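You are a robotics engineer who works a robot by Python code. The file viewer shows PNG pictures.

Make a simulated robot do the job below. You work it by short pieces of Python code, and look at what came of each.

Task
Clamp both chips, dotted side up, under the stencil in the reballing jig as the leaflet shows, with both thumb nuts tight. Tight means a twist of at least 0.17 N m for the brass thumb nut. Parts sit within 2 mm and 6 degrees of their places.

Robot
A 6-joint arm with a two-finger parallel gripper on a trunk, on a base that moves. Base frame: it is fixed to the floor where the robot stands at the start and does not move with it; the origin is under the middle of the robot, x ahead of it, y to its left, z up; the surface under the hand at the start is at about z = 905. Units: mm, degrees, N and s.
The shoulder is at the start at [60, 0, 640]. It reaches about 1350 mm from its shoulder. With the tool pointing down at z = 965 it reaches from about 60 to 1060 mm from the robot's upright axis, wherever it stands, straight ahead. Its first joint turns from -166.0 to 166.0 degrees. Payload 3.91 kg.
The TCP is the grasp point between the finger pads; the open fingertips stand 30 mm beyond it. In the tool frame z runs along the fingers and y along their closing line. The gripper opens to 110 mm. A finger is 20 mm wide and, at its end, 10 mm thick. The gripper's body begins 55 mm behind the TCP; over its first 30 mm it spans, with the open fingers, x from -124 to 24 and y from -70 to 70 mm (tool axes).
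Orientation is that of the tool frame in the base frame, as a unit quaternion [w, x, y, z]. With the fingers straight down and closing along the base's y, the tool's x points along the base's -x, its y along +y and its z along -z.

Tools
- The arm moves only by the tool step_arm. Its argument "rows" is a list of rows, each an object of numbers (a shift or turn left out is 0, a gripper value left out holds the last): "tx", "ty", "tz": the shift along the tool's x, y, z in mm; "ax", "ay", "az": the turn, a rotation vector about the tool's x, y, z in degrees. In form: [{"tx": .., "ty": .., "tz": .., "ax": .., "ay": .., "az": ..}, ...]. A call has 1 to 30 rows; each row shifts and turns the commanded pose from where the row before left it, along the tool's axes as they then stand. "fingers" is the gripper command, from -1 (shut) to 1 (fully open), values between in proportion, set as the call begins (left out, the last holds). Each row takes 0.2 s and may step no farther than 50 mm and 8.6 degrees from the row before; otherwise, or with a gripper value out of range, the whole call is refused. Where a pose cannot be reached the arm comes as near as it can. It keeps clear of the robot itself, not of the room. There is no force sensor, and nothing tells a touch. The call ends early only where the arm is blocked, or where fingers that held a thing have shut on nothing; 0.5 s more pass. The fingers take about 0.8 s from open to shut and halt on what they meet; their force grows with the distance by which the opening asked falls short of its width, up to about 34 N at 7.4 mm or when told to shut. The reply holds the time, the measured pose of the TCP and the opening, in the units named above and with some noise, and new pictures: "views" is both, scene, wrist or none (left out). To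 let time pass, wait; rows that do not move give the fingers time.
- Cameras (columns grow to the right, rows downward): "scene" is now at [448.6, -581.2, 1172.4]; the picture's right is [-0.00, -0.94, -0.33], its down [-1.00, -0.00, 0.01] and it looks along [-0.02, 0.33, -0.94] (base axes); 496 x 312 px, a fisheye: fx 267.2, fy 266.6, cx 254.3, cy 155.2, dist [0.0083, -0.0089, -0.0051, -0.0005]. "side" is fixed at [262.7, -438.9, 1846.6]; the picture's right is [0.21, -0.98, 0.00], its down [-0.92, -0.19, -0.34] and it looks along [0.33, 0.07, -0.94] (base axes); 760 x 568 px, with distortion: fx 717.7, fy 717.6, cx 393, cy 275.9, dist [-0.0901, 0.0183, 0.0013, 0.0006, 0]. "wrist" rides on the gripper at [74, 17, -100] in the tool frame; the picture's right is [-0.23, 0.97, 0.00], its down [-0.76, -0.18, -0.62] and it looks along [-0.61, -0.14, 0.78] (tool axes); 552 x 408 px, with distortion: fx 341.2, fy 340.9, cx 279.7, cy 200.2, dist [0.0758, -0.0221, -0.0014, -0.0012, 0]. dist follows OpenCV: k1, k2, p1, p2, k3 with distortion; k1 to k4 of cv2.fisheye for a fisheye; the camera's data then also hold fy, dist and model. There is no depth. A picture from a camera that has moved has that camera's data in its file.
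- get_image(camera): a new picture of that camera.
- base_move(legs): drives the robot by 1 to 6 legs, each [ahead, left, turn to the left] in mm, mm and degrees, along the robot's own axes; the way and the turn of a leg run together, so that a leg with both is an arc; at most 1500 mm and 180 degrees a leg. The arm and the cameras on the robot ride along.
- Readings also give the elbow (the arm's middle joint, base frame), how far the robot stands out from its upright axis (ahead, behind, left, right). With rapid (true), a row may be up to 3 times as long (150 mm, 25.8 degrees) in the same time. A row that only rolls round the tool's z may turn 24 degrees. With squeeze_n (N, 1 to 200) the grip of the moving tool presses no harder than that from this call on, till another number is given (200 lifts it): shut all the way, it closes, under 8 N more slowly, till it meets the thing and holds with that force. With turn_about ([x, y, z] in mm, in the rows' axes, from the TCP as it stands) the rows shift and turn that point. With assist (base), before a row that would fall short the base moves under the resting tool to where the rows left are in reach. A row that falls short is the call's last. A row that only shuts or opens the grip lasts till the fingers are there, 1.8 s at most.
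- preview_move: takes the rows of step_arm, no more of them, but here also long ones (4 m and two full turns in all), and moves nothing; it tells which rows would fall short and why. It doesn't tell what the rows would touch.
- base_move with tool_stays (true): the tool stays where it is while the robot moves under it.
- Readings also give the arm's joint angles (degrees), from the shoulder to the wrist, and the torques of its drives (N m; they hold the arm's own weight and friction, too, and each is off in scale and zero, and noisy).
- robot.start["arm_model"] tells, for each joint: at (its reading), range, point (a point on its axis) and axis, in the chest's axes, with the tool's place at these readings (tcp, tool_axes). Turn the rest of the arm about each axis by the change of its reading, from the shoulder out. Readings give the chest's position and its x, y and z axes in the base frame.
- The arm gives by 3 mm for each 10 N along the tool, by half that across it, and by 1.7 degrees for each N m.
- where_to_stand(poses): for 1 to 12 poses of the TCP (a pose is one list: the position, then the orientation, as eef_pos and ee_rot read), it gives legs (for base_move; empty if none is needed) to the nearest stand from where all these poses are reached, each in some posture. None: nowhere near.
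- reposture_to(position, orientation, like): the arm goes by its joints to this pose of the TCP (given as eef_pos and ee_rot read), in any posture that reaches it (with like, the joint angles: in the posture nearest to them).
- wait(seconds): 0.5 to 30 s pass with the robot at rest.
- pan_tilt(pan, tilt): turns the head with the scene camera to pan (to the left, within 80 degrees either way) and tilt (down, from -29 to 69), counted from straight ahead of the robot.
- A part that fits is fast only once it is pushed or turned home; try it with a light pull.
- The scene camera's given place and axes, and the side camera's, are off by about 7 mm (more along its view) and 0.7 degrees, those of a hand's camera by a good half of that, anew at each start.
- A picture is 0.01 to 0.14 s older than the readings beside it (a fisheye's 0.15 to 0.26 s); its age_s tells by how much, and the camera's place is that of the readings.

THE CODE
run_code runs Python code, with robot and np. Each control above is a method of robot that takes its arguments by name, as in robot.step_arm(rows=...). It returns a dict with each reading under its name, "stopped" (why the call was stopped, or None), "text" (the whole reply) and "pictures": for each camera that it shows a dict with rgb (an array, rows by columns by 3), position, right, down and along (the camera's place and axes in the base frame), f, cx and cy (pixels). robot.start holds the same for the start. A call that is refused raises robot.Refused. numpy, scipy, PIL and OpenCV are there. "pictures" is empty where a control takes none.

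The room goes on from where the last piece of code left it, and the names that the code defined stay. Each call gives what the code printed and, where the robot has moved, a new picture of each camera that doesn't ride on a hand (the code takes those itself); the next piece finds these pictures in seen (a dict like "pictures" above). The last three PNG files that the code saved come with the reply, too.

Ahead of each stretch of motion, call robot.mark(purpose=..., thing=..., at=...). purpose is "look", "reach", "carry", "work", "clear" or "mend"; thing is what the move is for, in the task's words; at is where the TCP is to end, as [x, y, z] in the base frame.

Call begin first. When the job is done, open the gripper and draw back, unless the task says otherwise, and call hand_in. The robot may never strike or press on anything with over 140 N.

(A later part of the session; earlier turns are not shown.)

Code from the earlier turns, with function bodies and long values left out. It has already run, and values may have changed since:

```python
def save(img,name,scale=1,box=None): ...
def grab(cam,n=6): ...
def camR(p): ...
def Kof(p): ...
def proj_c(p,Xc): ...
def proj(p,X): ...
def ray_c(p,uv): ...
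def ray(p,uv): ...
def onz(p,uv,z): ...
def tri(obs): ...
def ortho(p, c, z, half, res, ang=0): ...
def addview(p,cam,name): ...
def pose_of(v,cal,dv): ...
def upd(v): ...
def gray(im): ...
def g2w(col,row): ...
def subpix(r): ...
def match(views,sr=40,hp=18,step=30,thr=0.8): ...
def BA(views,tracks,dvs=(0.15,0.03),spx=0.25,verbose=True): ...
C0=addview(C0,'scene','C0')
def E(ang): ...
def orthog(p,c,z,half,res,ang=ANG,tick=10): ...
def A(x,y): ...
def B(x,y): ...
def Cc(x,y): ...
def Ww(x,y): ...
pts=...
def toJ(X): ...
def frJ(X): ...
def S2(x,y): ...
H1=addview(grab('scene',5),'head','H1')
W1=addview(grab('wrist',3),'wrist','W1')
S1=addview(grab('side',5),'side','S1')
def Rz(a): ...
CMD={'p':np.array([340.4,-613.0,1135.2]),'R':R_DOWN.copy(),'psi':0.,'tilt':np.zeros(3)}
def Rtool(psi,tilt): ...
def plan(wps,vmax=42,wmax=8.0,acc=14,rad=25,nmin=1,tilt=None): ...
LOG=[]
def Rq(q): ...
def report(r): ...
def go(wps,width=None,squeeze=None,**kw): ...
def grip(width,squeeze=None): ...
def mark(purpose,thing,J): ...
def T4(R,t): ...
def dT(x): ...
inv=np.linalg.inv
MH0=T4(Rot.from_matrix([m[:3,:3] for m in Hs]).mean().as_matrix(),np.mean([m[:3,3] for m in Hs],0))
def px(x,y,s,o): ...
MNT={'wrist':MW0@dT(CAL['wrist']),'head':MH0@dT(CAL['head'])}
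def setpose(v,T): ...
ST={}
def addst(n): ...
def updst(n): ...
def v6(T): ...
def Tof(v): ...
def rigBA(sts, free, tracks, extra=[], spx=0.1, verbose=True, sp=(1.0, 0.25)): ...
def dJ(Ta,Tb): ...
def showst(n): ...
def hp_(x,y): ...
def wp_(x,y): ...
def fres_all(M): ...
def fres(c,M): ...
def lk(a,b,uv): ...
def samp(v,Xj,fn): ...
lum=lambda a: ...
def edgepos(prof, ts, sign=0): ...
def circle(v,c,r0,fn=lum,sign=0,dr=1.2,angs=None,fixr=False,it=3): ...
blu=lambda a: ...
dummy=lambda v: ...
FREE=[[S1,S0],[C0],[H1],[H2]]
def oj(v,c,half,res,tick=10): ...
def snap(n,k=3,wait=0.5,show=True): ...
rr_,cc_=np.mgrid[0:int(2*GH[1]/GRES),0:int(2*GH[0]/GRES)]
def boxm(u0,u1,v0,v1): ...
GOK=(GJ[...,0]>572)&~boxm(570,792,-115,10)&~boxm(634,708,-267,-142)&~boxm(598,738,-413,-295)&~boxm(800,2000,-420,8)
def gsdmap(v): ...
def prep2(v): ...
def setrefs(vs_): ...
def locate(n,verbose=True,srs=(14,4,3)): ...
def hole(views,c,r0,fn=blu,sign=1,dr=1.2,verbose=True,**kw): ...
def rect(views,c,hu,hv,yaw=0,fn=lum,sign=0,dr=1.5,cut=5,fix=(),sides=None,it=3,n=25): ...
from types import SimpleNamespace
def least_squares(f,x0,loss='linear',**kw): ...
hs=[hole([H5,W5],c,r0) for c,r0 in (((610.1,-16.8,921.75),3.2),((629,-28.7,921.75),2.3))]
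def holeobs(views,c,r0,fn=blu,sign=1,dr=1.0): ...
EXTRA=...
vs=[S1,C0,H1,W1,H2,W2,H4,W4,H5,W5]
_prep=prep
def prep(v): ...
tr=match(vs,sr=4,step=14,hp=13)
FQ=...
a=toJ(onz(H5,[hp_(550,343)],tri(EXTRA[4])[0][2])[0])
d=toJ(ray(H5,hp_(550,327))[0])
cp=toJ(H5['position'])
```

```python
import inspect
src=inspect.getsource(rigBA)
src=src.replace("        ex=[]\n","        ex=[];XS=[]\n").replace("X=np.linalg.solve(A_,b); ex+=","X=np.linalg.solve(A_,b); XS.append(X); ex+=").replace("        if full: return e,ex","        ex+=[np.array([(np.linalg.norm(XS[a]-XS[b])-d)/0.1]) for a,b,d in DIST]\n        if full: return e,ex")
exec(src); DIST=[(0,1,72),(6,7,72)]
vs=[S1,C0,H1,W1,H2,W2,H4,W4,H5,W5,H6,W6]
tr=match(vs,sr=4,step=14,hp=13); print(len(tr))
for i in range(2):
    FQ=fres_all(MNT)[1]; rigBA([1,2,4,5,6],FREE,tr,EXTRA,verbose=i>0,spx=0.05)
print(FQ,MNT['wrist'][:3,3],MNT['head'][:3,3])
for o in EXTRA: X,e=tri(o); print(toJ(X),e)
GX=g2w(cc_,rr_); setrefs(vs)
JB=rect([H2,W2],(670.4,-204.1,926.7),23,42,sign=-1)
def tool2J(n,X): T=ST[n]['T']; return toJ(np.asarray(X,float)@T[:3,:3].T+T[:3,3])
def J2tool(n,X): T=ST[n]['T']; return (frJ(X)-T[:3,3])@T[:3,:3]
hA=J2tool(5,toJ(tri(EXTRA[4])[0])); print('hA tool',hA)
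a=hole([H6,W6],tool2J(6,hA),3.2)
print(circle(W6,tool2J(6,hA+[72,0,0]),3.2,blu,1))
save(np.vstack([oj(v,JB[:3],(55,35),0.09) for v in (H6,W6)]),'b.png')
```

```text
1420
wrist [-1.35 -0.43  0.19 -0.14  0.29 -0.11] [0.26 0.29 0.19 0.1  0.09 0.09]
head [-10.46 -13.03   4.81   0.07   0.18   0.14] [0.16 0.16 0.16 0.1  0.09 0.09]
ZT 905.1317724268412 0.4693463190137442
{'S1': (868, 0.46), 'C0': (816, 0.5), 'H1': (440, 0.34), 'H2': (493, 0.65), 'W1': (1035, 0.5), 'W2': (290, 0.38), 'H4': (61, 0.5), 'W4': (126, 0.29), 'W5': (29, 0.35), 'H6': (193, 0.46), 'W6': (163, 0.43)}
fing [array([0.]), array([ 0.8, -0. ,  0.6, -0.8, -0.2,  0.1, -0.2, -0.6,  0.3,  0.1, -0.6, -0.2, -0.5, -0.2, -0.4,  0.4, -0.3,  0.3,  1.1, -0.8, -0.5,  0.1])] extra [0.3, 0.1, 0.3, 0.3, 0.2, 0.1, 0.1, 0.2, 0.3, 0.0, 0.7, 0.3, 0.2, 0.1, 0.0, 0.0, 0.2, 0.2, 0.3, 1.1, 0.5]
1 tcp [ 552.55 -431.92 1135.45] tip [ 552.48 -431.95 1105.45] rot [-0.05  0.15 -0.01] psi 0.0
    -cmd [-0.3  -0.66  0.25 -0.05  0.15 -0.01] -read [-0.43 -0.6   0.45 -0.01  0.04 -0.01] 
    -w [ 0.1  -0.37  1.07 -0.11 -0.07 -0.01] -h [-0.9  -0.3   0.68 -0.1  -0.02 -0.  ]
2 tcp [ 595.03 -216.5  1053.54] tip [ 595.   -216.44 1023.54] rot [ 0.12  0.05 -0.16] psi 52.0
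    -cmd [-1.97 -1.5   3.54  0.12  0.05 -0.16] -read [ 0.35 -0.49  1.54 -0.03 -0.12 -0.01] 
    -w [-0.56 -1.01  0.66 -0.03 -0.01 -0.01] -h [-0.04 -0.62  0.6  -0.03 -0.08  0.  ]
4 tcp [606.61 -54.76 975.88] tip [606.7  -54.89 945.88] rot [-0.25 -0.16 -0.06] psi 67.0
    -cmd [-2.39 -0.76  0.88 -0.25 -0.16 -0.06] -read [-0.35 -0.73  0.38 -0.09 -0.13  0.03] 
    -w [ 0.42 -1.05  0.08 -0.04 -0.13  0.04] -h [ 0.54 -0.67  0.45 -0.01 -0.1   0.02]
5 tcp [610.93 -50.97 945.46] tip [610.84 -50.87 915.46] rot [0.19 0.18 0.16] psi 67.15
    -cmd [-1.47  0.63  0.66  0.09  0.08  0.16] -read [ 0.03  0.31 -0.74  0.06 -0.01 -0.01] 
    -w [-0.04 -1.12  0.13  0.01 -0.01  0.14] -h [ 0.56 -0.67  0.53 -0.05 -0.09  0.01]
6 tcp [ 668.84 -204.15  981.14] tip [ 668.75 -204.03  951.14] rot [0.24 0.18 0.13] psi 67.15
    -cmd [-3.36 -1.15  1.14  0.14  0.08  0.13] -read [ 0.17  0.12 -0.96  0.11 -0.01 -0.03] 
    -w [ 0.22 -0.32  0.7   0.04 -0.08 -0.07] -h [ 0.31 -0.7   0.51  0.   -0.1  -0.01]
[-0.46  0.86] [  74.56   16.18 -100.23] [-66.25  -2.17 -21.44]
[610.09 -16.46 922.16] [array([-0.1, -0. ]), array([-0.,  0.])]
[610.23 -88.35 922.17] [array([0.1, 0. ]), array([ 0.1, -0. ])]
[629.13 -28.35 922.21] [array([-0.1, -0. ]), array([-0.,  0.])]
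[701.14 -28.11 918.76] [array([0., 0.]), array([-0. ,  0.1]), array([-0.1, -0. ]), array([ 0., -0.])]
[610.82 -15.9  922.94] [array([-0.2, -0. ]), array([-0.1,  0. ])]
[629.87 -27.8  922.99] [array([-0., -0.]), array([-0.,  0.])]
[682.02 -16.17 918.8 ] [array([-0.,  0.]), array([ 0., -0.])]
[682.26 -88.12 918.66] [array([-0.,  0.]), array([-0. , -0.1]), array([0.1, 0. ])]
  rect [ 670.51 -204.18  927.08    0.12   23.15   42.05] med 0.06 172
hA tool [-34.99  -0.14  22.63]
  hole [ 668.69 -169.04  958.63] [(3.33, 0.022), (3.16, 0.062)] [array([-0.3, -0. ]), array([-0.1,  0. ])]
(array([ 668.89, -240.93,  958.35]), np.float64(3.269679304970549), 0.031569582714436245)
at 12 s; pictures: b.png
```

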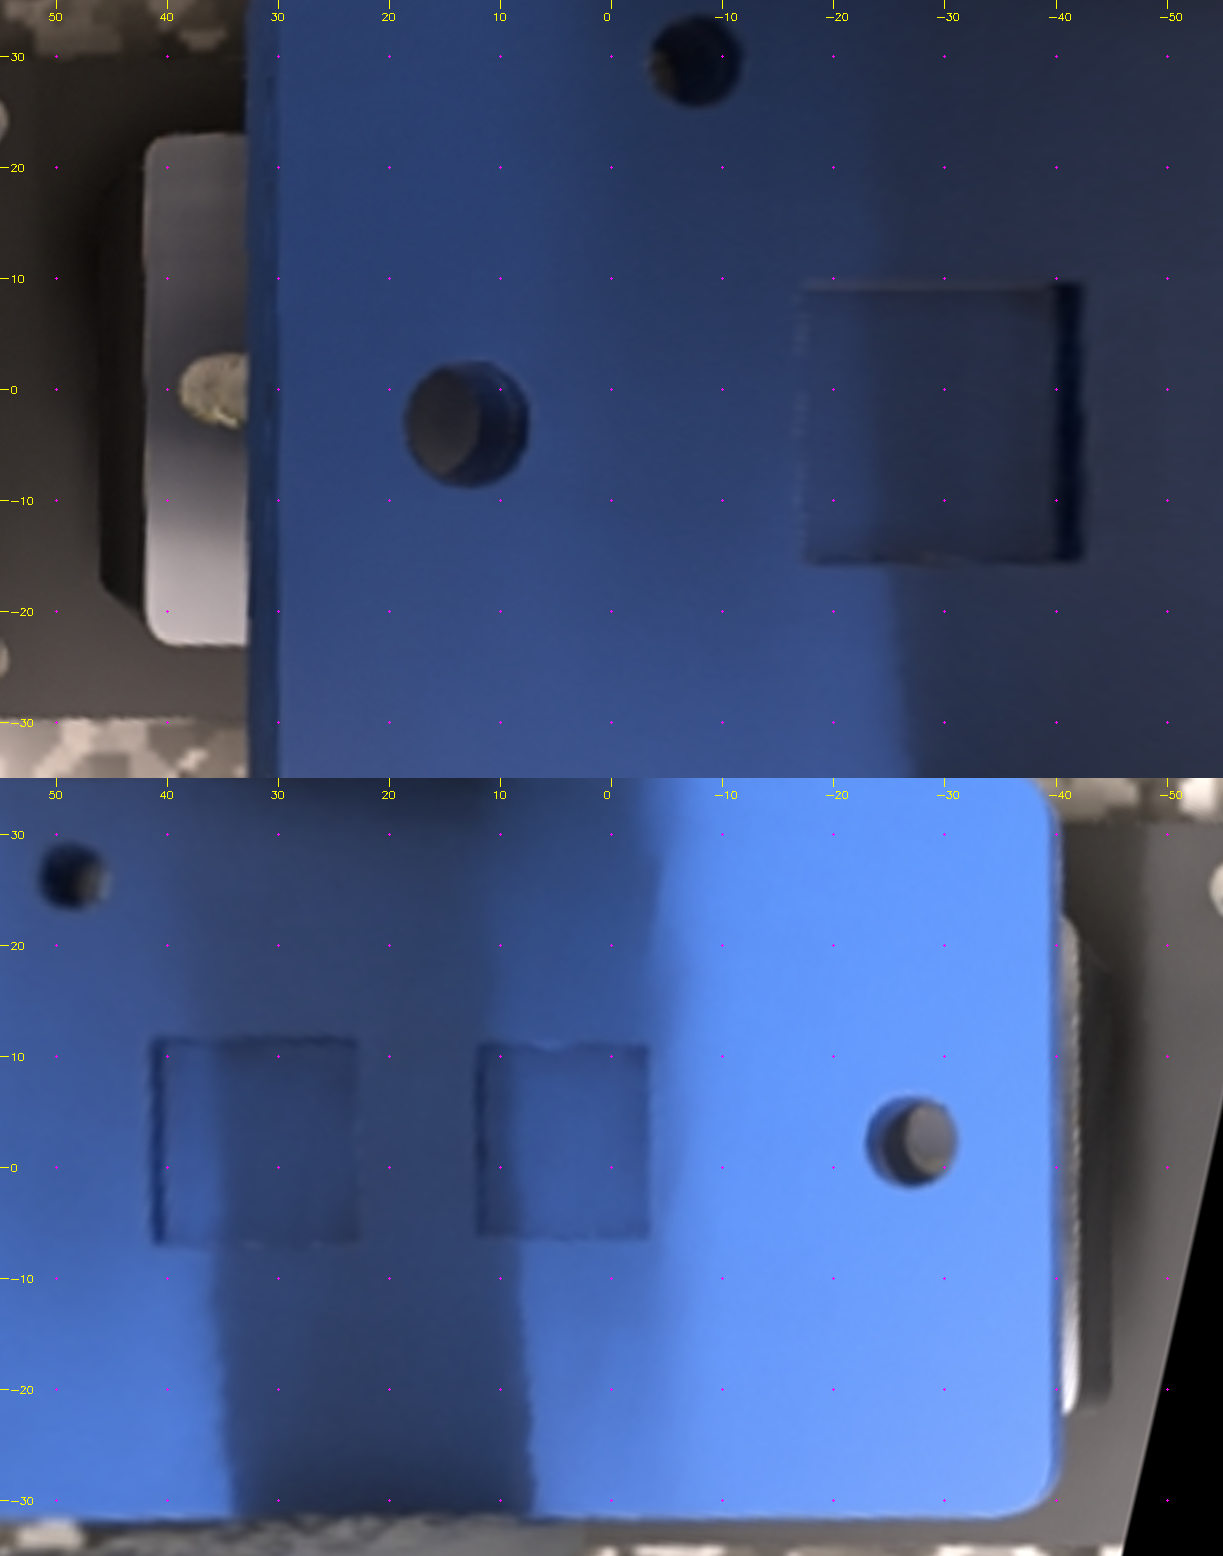

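```python
STUD=[JB[:3]+Rz(JB[3])@[0,36,0],JB[:3]+Rz(JB[3])@[0,-36,0]]; print(STUD)
def cur(): return np.r_[toJ(CMD['p']),CMD['psi']]
def rel(du=0,dv=0,dz=0,dpsi=0,**kw): return go([cur()+[du,dv,dz,dpsi]],**kw)
HT=J2tool(6,[a,[668.89,-240.95,958.4]]); print(HT)
rel(1.72,0.82,-4)
snap(7); locate(7,srs=(8,3))
print(tool2J(7,HT)-STUD)
```

```text
[array([ 670.43, -168.18,  927.08]), array([ 670.58, -240.18,  927.08])]
[[-35.02  -0.09  22.65]
 [ 36.89   0.06  22.59]]
t 12.9 stopped None cmd [ 673.92 -202.18  976.  ] 67.15 read [ 670.79 -202.61  977.2 ] rot err [0.03 0.09 0.17] grip 53.3
  q [43.3, 5.8, 0.0, 93.3, 0.2, 81.1, -110.6] tau [0.38, -33.96, -0.67, -23.38, 0.26, -0.02, 0.21] head [-6.5, 29.7]
   ["joints allow a turn about the tool's z of: [280.0, -60.0]"]
t 13.4 stopped None cmd [ 673.92 -202.18  976.  ] 67.15 read [ 670.83 -202.7   977.1 ] rot err [0.09 0.19 0.17] grip 53.3
  q [43.3, 5.8, 0.0, 93.3, 0.2, 81.1, -110.6] tau [0.04, -34.28, -0.59, -22.33, 0.12, 0.11, 0.22] head [-6.5, 29.7]
pts 421 356 med 0.62 sig [0.01 0.01 0.01 0.01 0.01 0.  ]
7 tcp [ 671.09 -202.99  976.9 ] tip [ 671.01 -202.87  946.9 ] rot [0.24 0.16 0.14] psi 67.15
    -cmd [-2.83 -0.81  0.9   0.14  0.06  0.14] -read [ 0.26 -0.29 -0.2   0.05 -0.12 -0.03] 
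    -w [-0.71 -0.78  0.56 -0.1  -0.02 -0.03] -h [ 0.3  -0.61  0.47  0.01 -0.11 -0.01]
[[ 0.52  0.3  27.32]
 [ 0.57  0.39 27.08]]
at 13 s; pictures: scene, side, h.png, w.png
```

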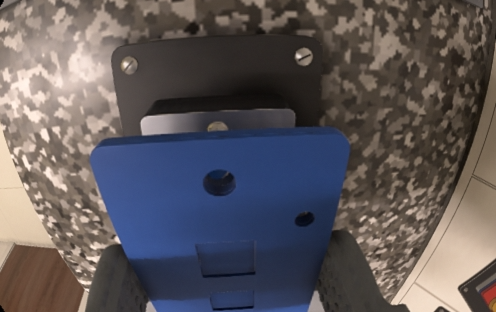

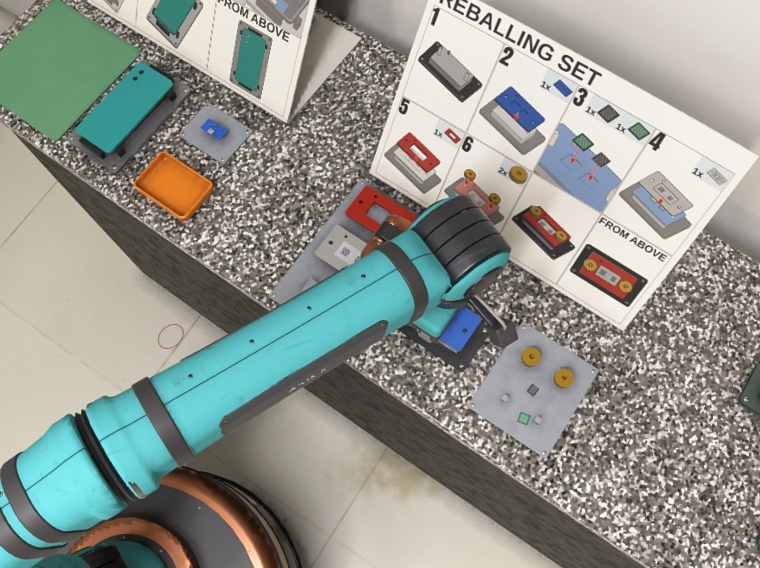

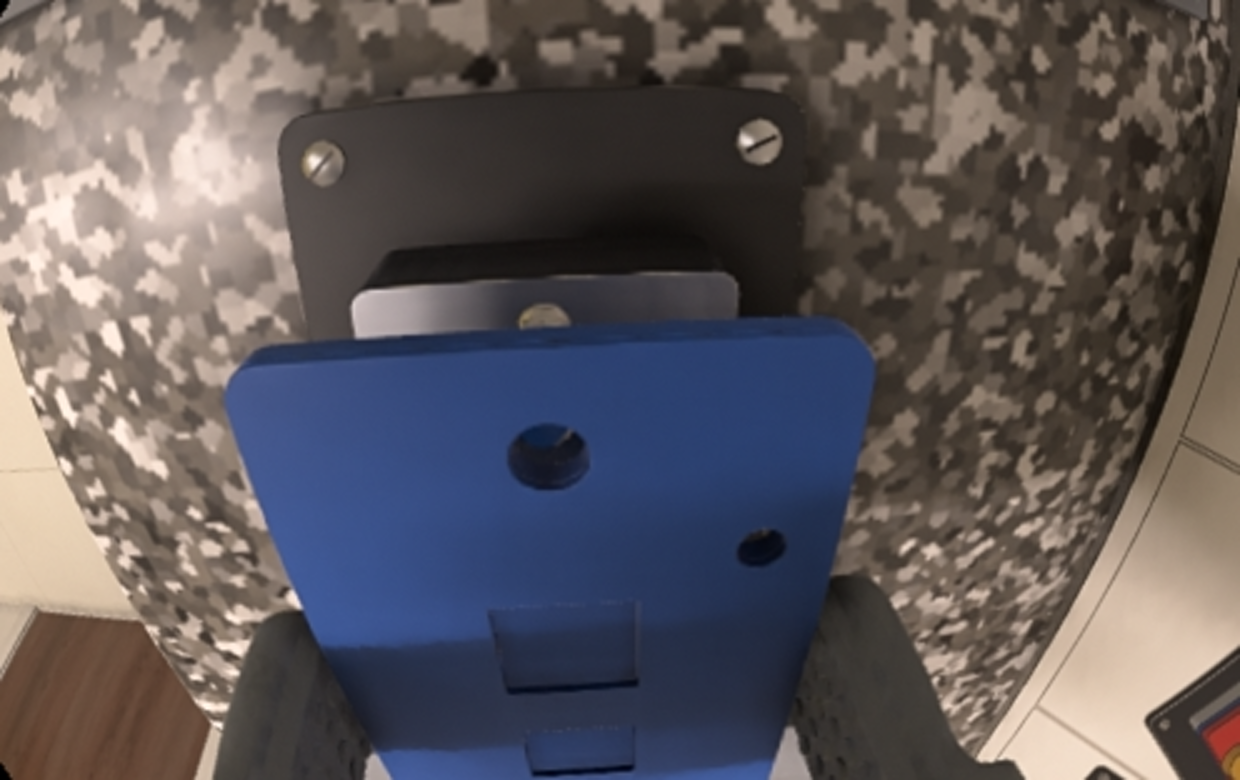

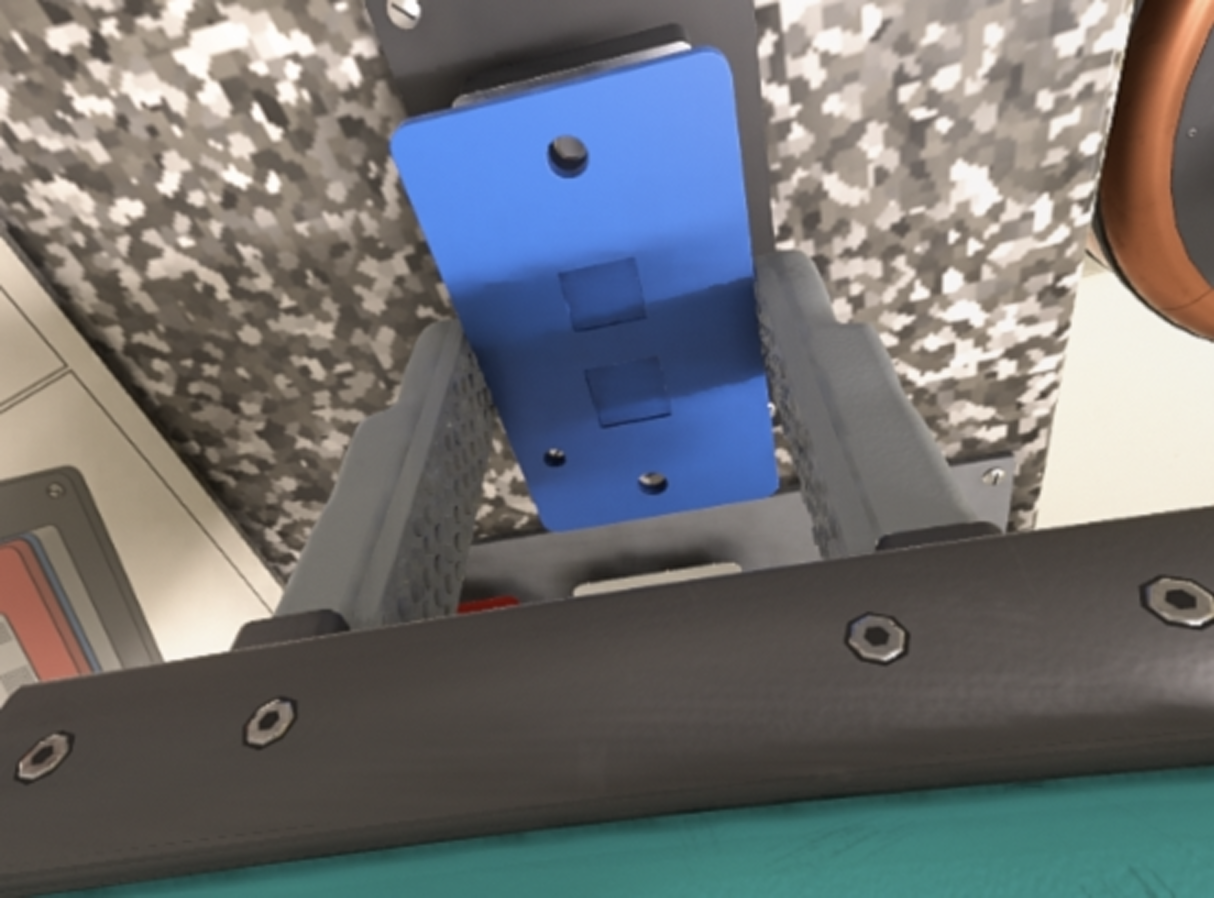

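```python
c=cur()
go([c+[-0.4,-0.25,-1,0],c+[-0.4,-0.25,-5,0]],vmax=2,acc=2,rad=1)
snap(8); locate(8,srs=(8,3))
print(tool2J(8,HT)-STUD)
```

```text
t 14.1 stopped None cmd [ 673.52 -202.43  971.  ] 67.15 read [ 672.02 -203.72  975.4 ] rot err [0.03 0.09 0.17] grip 53.3
  q [43.3, 5.9, 0.0, 93.4, 0.1, 80.9, -110.6] tau [-1.35, -31.41, -0.6, -21.27, 0.39, -0.13, 0.27] head [-6.5, 29.7]
   ["joints allow a turn about the tool's z of: [280.0, -60.0]"]
t 14.6 stopped None cmd [ 673.52 -202.43  971.  ] 67.15 read [ 671.87 -202.59  973.6 ] rot err [0.15 0.28 0.01] grip 53.3
  q [43.2, 5.9, 0.0, 93.5, 0.1, 80.8, -110.6] tau [-1.22, -33.56, -0.36, -22.5, 0.41, -0.31, 0.23] head [-6.5, 29.7]
pts 424 359 med 0.52 sig [0.01 0.01 0.01 0.01 0.01 0.  ]
8 tcp [ 671.06 -202.94  973.98] tip [ 670.91 -202.83  943.98] rot [0.22 0.28 0.14] psi 67.15
    -cmd [-2.46 -0.51  2.98  0.12  0.18  0.14] -read [-0.81 -0.35  0.38 -0.04 -0.1   0.13] 
    -w [ 0.01 -0.68  1.07  0.01 -0.07  0.02] -h [ 0.34 -0.86  0.9   0.01 -0.09 -0.  ]
[[ 0.44  0.34 24.39]
 [ 0.49  0.43 24.18]]
at 15 s; pictures: scene, side, h.png, w.png
```

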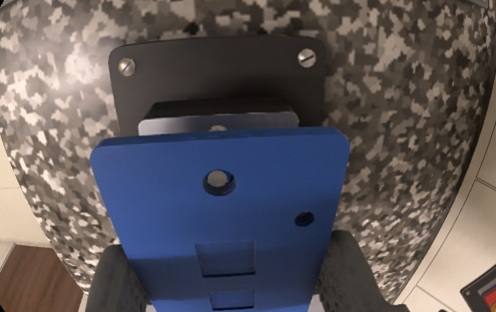

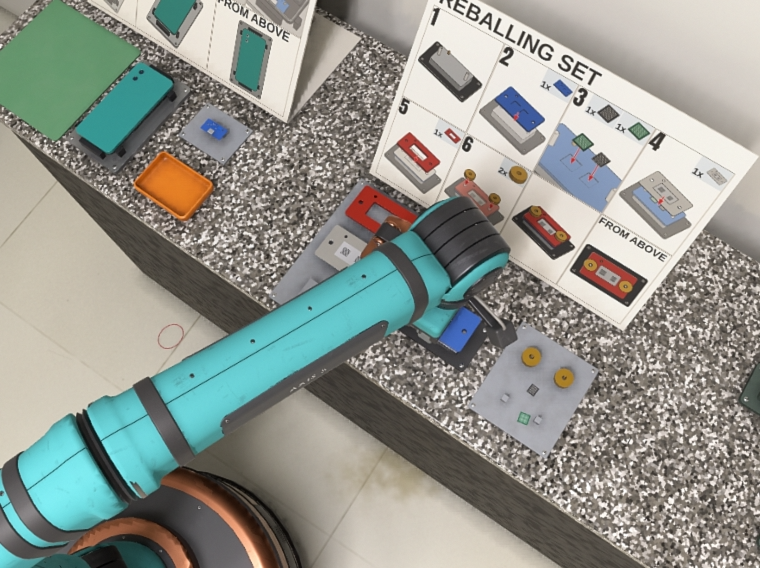

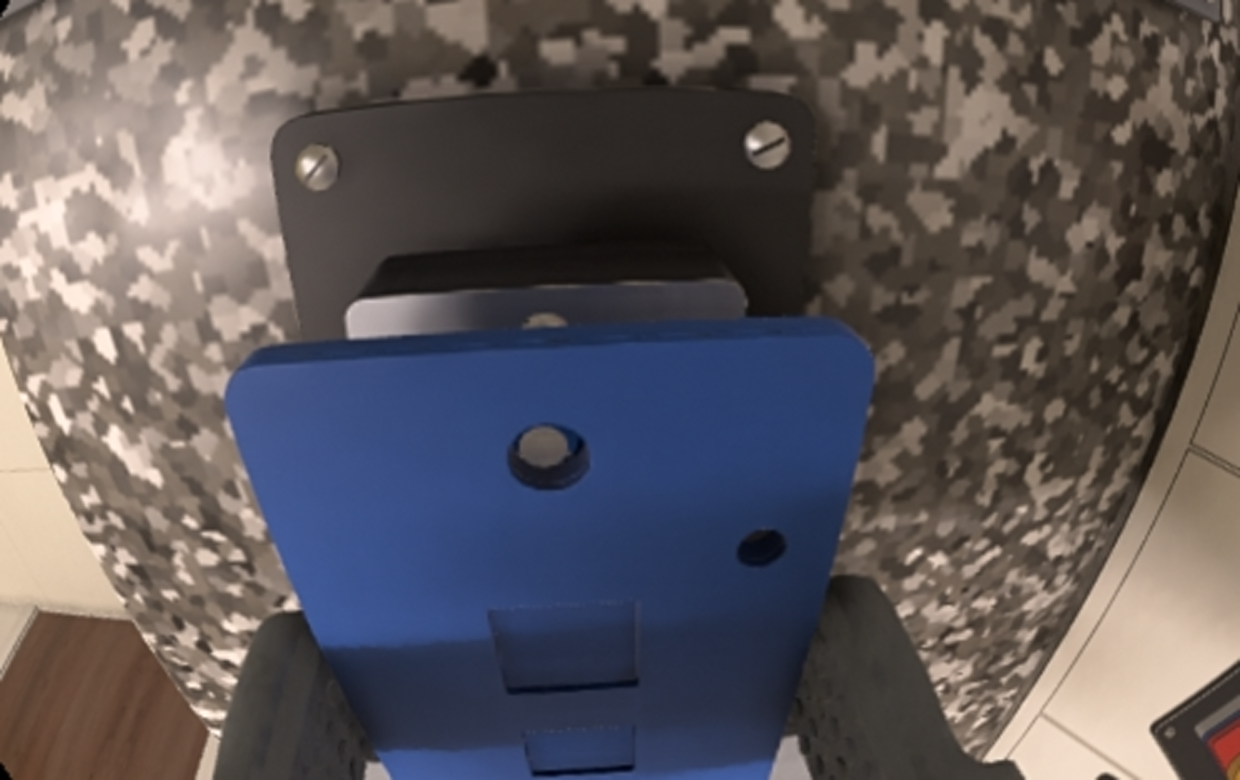

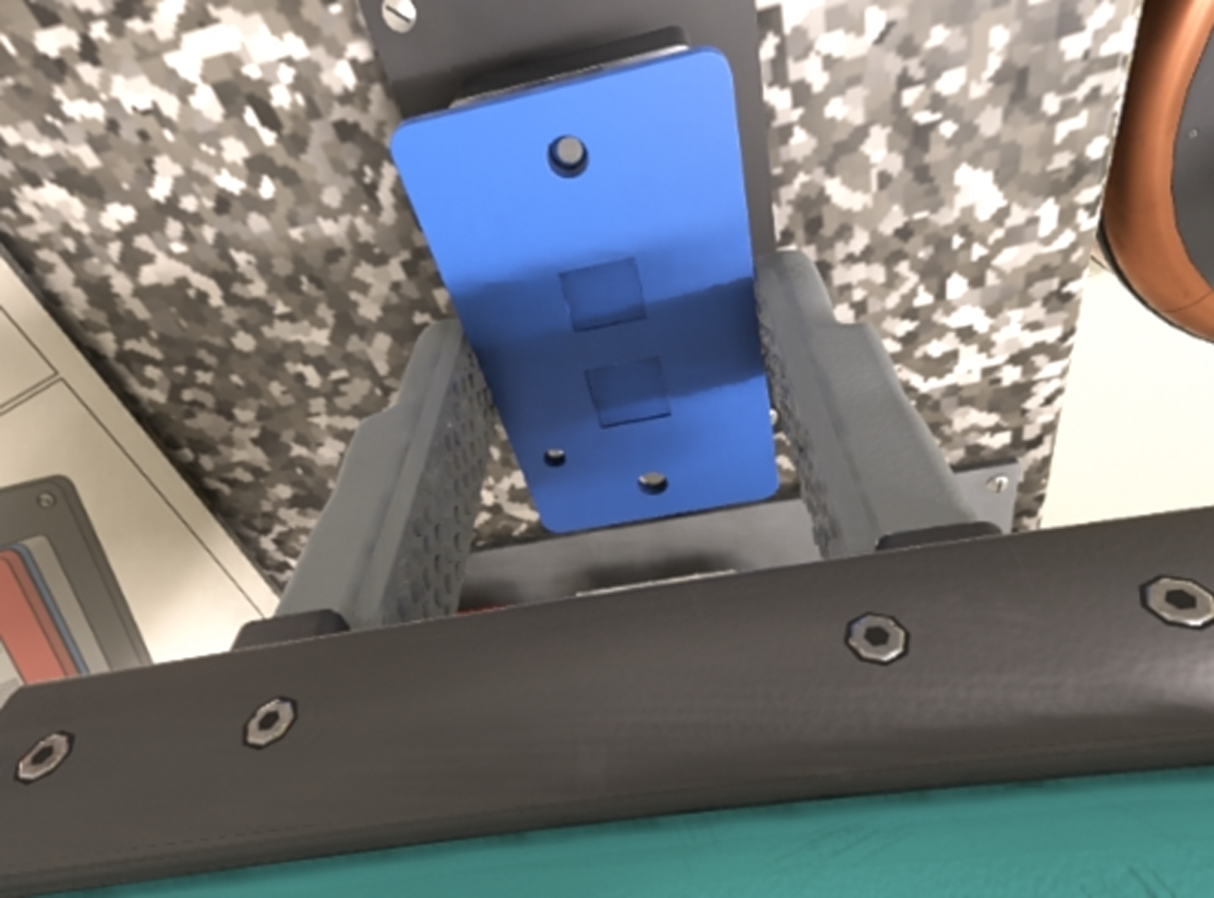

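```python
snap(9,show=False); locate(9,srs=(8,3))
print(tool2J(9,HT)-STUD)
for c_,r_ in LOG: print(r_['time_s'],toJ(np.array(r_['eef_pos'])-c_['p']),r_['elbow'],r_['chest position'],r_['robot x, y, heading'])
```

```text
t 15.1 stopped None cmd [ 673.52 -202.43  971.  ] 67.15 read [ 671.87 -202.59  973.6 ] rot err [0.15 0.28 0.01] grip 53.3
  q [43.2, 5.9, 0.0, 93.6, 0.1, 80.8, -110.6] tau [-1.11, -33.77, -0.52, -22.33, 0.62, -0.18, 0.26] head [-6.5, 29.7]
pts 424 357 med 0.58 sig [0.01 0.01 0.01 0.01 0.01 0.  ]
9 tcp [ 671.05 -202.77  973.57] tip [ 670.92 -202.66  943.57] rot [0.2  0.24 0.14] psi 67.15
    -cmd [-2.47 -0.34  2.57  0.1   0.14  0.14] -read [-0.82 -0.18 -0.03 -0.05 -0.14  0.13] 
    -w [-0.04 -0.49  0.67  0.   -0.09  0.02] -h [ 0.32 -0.68  0.49  0.01 -0.11 -0.01]
[[ 0.44  0.5  23.97]
 [ 0.49  0.59 23.78]]
4.4 [-2.32 -1.01  2.  ] [87.4, -28.8, 1231.9] [61.2, -0.6, 639.4] [2.8, -2.0, -0.3]
6.3 [-2.09 -0.17  0.4 ] [66.1, -3.3, 1235.1] [61.3, -0.3, 639.4] [2.8, -2.0, -0.3]
6.8 [-2.04 -0.04  0.5 ] [66.1, -3.3, 1235.1] [61.3, -0.3, 639.4] [2.8, -2.0, -0.3]
8.0 [-1.92  0.8   0.6 ] [76.8, -7.0, 1236.2] [61.3, -0.3, 639.4] [2.8, -2.0, -0.3]
8.7 [-1.42  0.9   0.7 ] [74.7, -6.3, 1233.3] [61.3, -0.3, 639.4] [2.8, -2.0, -0.3]
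9.2 [-1.5   0.32  1.4 ] [74.7, -6.3, 1233.3] [61.3, -0.3, 639.4] [2.8, -2.0, -0.3]
11.6 [-3.71 -1.35  0.8 ] [132.8, -70.8, 1223.9] [61.5, -0.8, 639.4] [2.8, -2.0, -0.3]
12.1 [-3.53 -1.27  2.1 ] [135.4, -72.7, 1223.5] [61.5, -0.8, 639.4] [2.8, -2.0, -0.3]
12.9 [-3.13 -0.43  1.2 ] [138.1, -75.0, 1225.8] [61.5, -0.9, 639.4] [2.8, -2.0, -0.3]
13.4 [-3.09 -0.52  1.1 ] [138.1, -75.0, 1225.8] [61.5, -0.8, 639.4] [2.8, -2.0, -0.3]
14.1 [-1.5  -1.29  4.4 ] [138.4, -74.0, 1224.6] [61.4, -0.8, 639.4] [2.8, -2.0, -0.3]
14.6 [-1.65 -0.16  2.6 ] [138.4, -74.0, 1224.6] [61.4, -0.8, 639.4] [2.8, -2.0, -0.3]
15.1 [-1.65 -0.16  2.6 ] [138.4, -74.0, 1224.6] [61.4, -0.9, 639.4] [2.8, -2.0, -0.3]
at 15 s; pictures: scene, side
```

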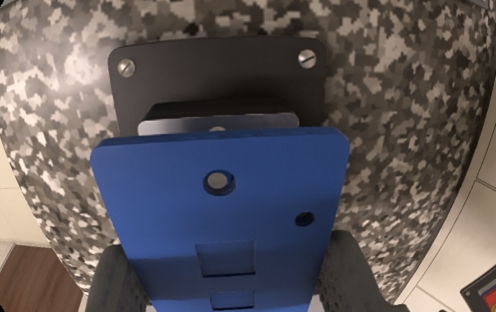

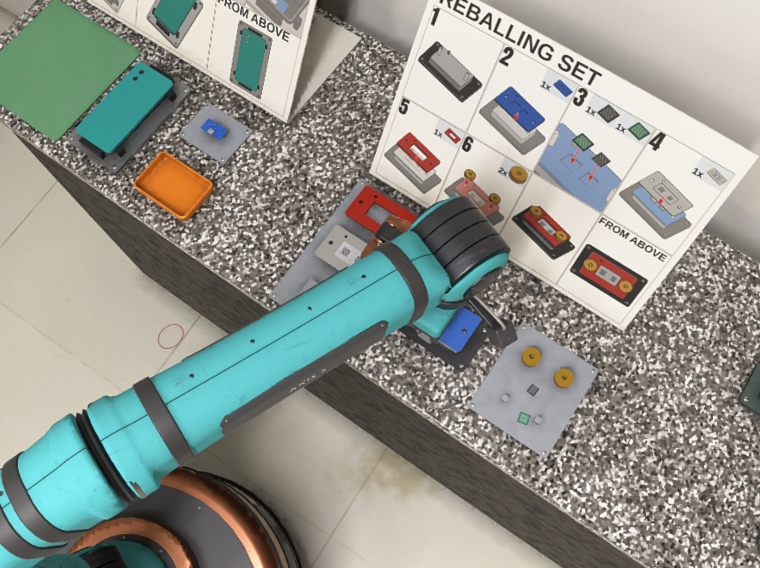

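```python
c=cur()
go([c+[-0.6,-0.7,-2,0],c+[-0.6,-0.7,-18.5,0]],vmax=5,acc=2.5,rad=1)
snap(10); locate(10,srs=(8,3))
print(tool2J(10,HT)-STUD)
```

```text
t 16.5 stopped None cmd [ 672.92 -203.13  952.5 ] 67.15 read [ 672.08 -202.82  954.3 ] rot err [-0.01  0.25  0.17] grip 53.3
  q [43.3, 6.0, 0.0, 95.4, 0.1, 78.8, -110.6] tau [-1.05, -33.01, -0.35, -22.38, 0.48, -0.21, 0.24] head [-6.5, 29.7]
   ["joints allow a turn about the tool's z of: [280.0, -60.0]"]
t 17.0 stopped None cmd [ 672.92 -203.13  952.5 ] 67.15 read [ 672.17 -202.78  954.2 ] rot err [-0.01  0.25  0.17] grip 53.3
  q [43.3, 6.0, 0.0, 95.4, 0.1, 78.8, -110.6] tau [-1.2, -33.28, -0.74, -22.18, 0.51, -0.14, 0.25] head [-6.5, 29.7]
pts 407 356 med 0.5 sig [0.01 0.01 0.   0.   0.01 0.  ]
10 tcp [ 670.95 -202.87  954.39] tip [ 670.84 -202.75  924.39] rot [0.22 0.21 0.16] psi 67.15
    -cmd [-1.97  0.26  1.89  0.12  0.11  0.16] -read [-1.22 -0.09  0.19  0.13 -0.14 -0.01] 
    -w [ 0.68 -1.35  0.27  0.04 -0.04  0.06] -h [ 0.33 -0.63  0.44 -0.   -0.1   0.  ]
[[0.34 0.41 4.8 ]
 [0.42 0.5  4.59]]
at 17 s; pictures: scene, side, h.png, w.png
```

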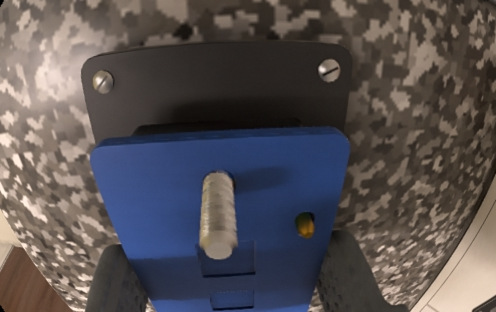

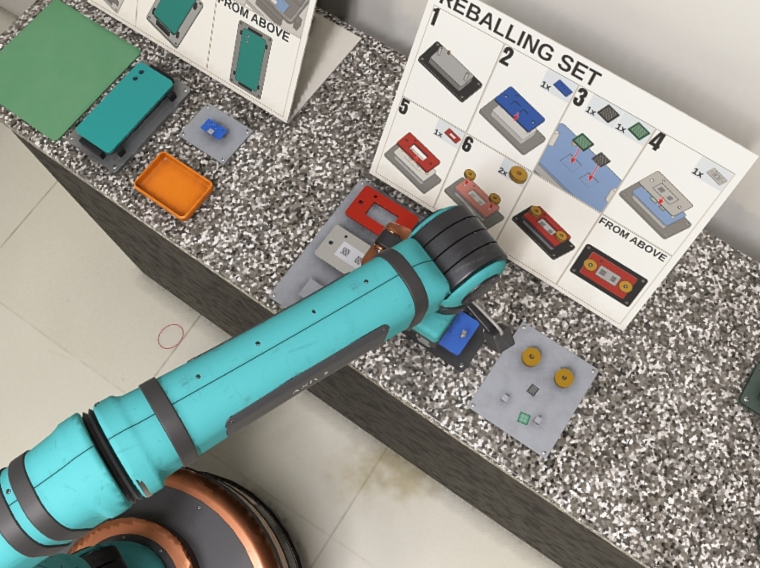

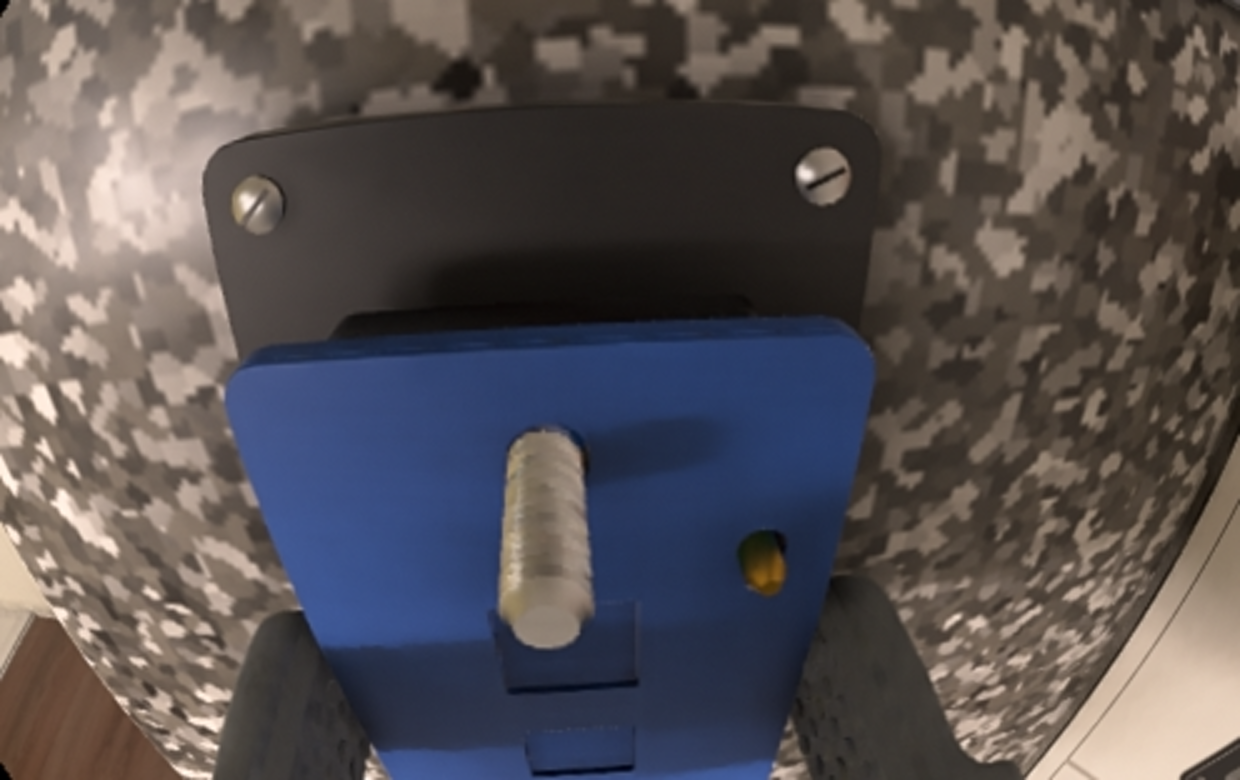

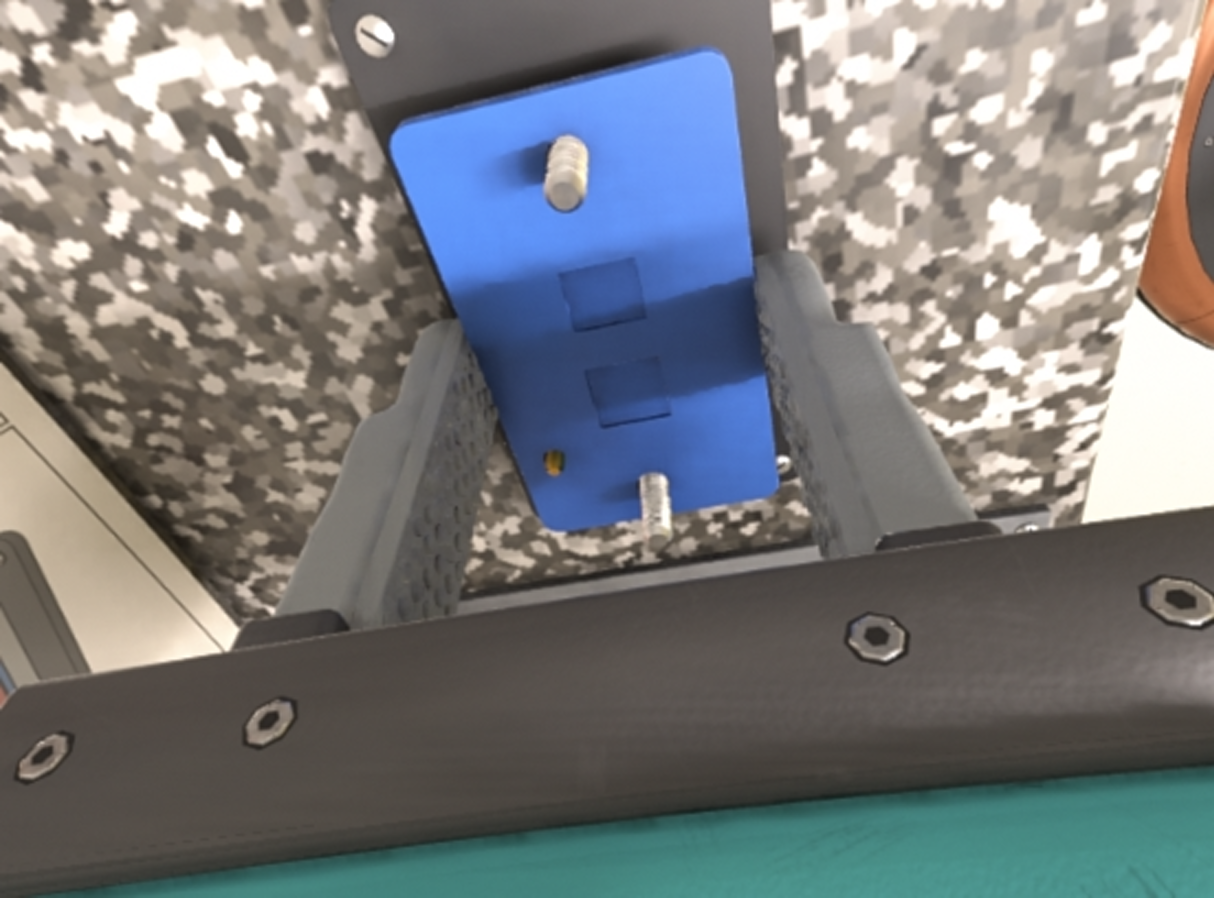

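```python
rel(-0.8,-0.8,-0.8)
locT=lambda n:(snap(n,show=False),locate(n,srs=(8,3)))
locT(11); print(tool2J(11,HT)-STUD)
mark('clear','blue chip plate',(670,-204,1000))
grip(62)
locT(12)
save(H12['rgb'],'h.png',2.5); save(W12['rgb'],'w.png',2.2)
```

```text
t 17.6 stopped None cmd [ 672.12 -203.93  951.7 ] 67.15 read [ 669.17 -203.4   953.  ] rot err [-0.01  0.25  0.17] grip 53.3
  q [43.4, 6.0, 0.0, 95.5, 0.2, 78.7, -110.7] tau [1.03, -31.68, -0.44, -20.75, -0.31, -0.02, 0.29] head [-6.5, 29.7]
   ["joints allow a turn about the tool's z of: [280.0, -60.0]"]
t 18.1 stopped None cmd [ 672.12 -203.93  951.7 ] 67.15 read [ 669.17 -203.4   953.  ] rot err [-0.01  0.25  0.17] grip 53.3
  q [43.4, 6.0, 0.0, 95.5, 0.2, 78.8, -110.7] tau [1.18, -31.86, -0.33, -20.82, -0.22, -0.01, 0.17] head [-6.5, 29.7]
pts 405 360 med 0.53 sig [0.01 0.01 0.   0.   0.01 0.  ]
11 tcp [ 670.31 -203.71  953.73] tip [ 670.19 -203.59  923.73] rot [0.23 0.23 0.16] psi 67.15
    -cmd [-1.81  0.22  2.03  0.13  0.13  0.16] -read [ 1.14 -0.3   0.73  0.13 -0.12 -0.01] 
    -w [ 0.92  0.18  0.37  0.01 -0.03 -0.07] -h [ 0.33 -0.65  0.48  0.   -0.1  -0.01]
[[-0.31 -0.42  4.14]
 [-0.22 -0.33  3.92]]
t 18.6 stopped None cmd [ 672.12 -203.93  951.7 ] 67.15 read [ 669.44 -204.81  951.5 ] rot err [0.25 0.22 0.17] grip 62.3
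  q [43.5, 6.0, 0.0, 95.6, 0.1, 78.7, -110.8] tau [-0.23, -34.45, -0.54, -22.02, 0.21, 0.05, 0.23] head [-6.5, 29.7]
   ["joints allow a turn about the tool's z of: [280.0, -60.0]"]
t 19.1 stopped None cmd [ 672.12 -203.93  951.7 ] 67.15 read [ 669.46 -204.59  951.6 ] rot err [0.25 0.22 0.17] grip 62.3
  q [43.5, 6.0, 0.0, 95.6, 0.1, 78.7, -110.8] tau [-0.18, -33.69, -0.82, -22.6, 0.23, 0.12, 0.25] head [-6.5, 29.7]
pts 346 305 med 0.49 sig [0.01 0.01 0.01 0.   0.01 0.  ]
12 tcp [ 669.51 -204.42  952.21] tip [ 669.34 -204.29  922.21] rot [0.25 0.32 0.15] psi 67.15
    -cmd [-2.61 -0.49  0.51  0.15  0.22  0.15] -read [ 0.05  0.17  0.61 -0.1  -0.   -0.02] 
    -w [-1.11  0.18 -0.26  0.06 -0.1   0.03] -h [ 0.25 -0.66  0.48 -0.   -0.09 -0.01]
at 19 s; pictures: scene, side, h.png, w.png
```

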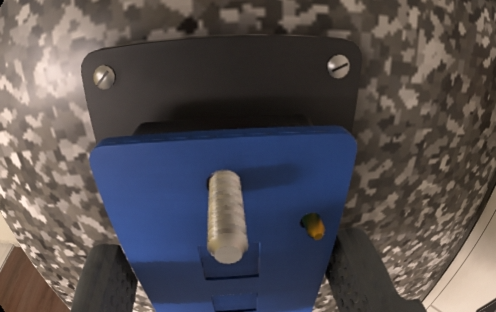

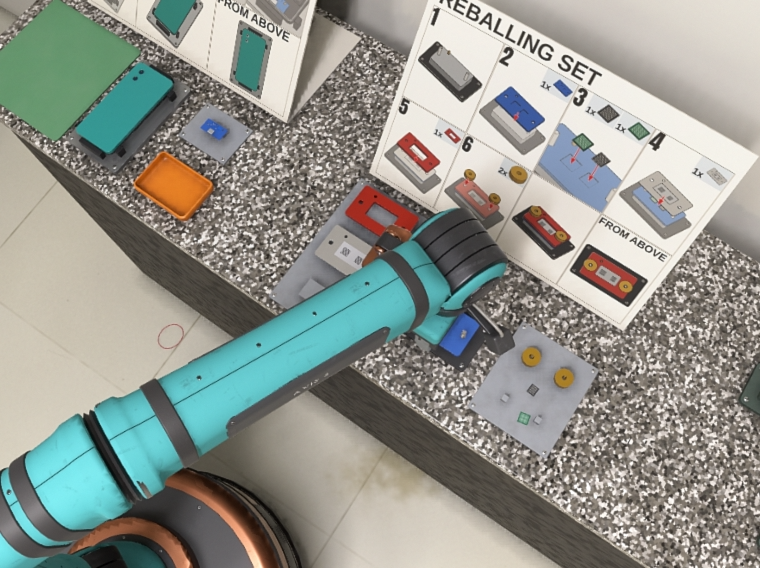

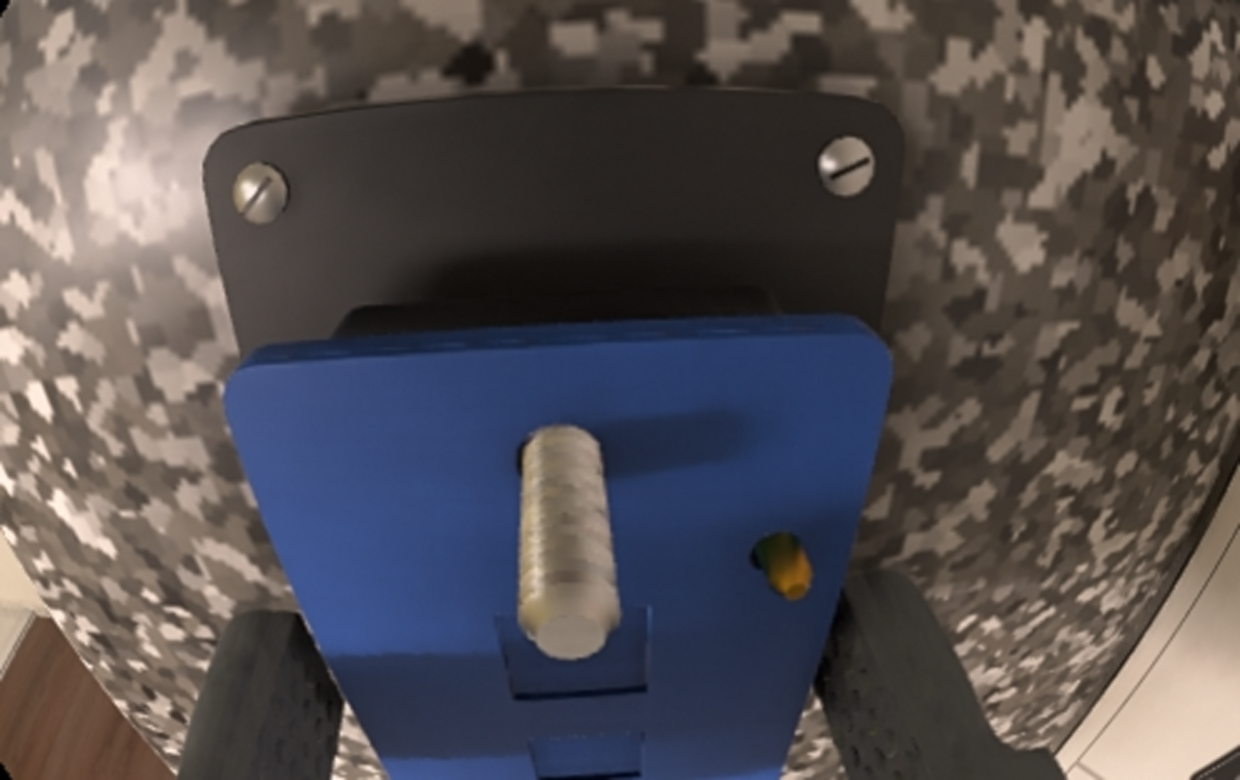

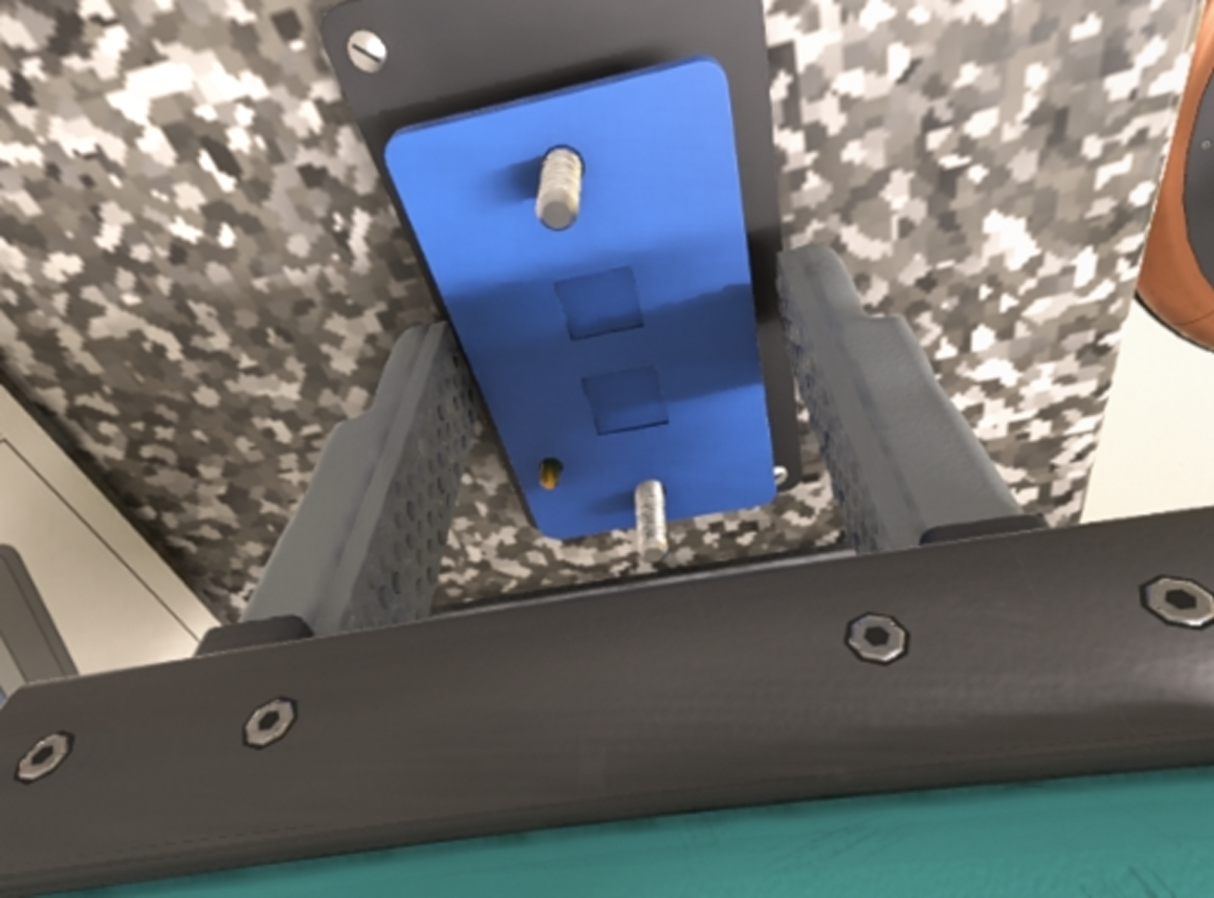

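```python
def hpose(p=None):
    p=p or robot.get_image(camera='scene')['pictures']['scene']
    return T4(camR(p),p['position'])@inv(MH0)
def herr():
    e=dJ(hpose(),T4(CMD['R'],CMD['p'])); return e
print(herr())
robot.wait(seconds=0.5); print('wait',herr())
robot.step_arm(rows=[{'tz':0.}]); print('zero row',herr())
BP=rect([H12,W12],(670.25,-204.55,931.1),27,46,fn=lambda a:a[...,2]-a[...,0],sides=[(0,1),(0,1,2)],fix=(2,5))
save(np.vstack([oj(v,(670.25,-204.55,931.1),(24,12),0.04,5) for v in (H12,W12)]),'a.png')
for k in ('black','green','cube1','cube2','nut1','nut2'): print(k,toJ(tri(pts[k])[0]))
save(np.hstack([oj(v,(648,-362,910),(32,40),0.09,10) for v in (C0,H2)]),'b.png')
```

```text
[-2.87  0.17  0.04  0.15  0.31  0.15]
wait [-2.9   0.26  0.04  0.15  0.31  0.16]
zero row [-2.87  0.17  0.04  0.15  0.31  0.15]
  rect [ 670.27 -204.62  931.1     0.16   27.02   46.  ] med 0.037 88
black [ 667.97 -354.43  904.22]
green [ 628.9  -363.95  905.1 ]
cube1 [ 635.57 -329.22  912.51]
cube2 [ 636.24 -379.88  911.88]
nut1 [ 702.29 -328.98  916.67]
nut2 [ 701.85 -379.67  917.93]
at 20 s; pictures: scene, side, a.png, b.png
```

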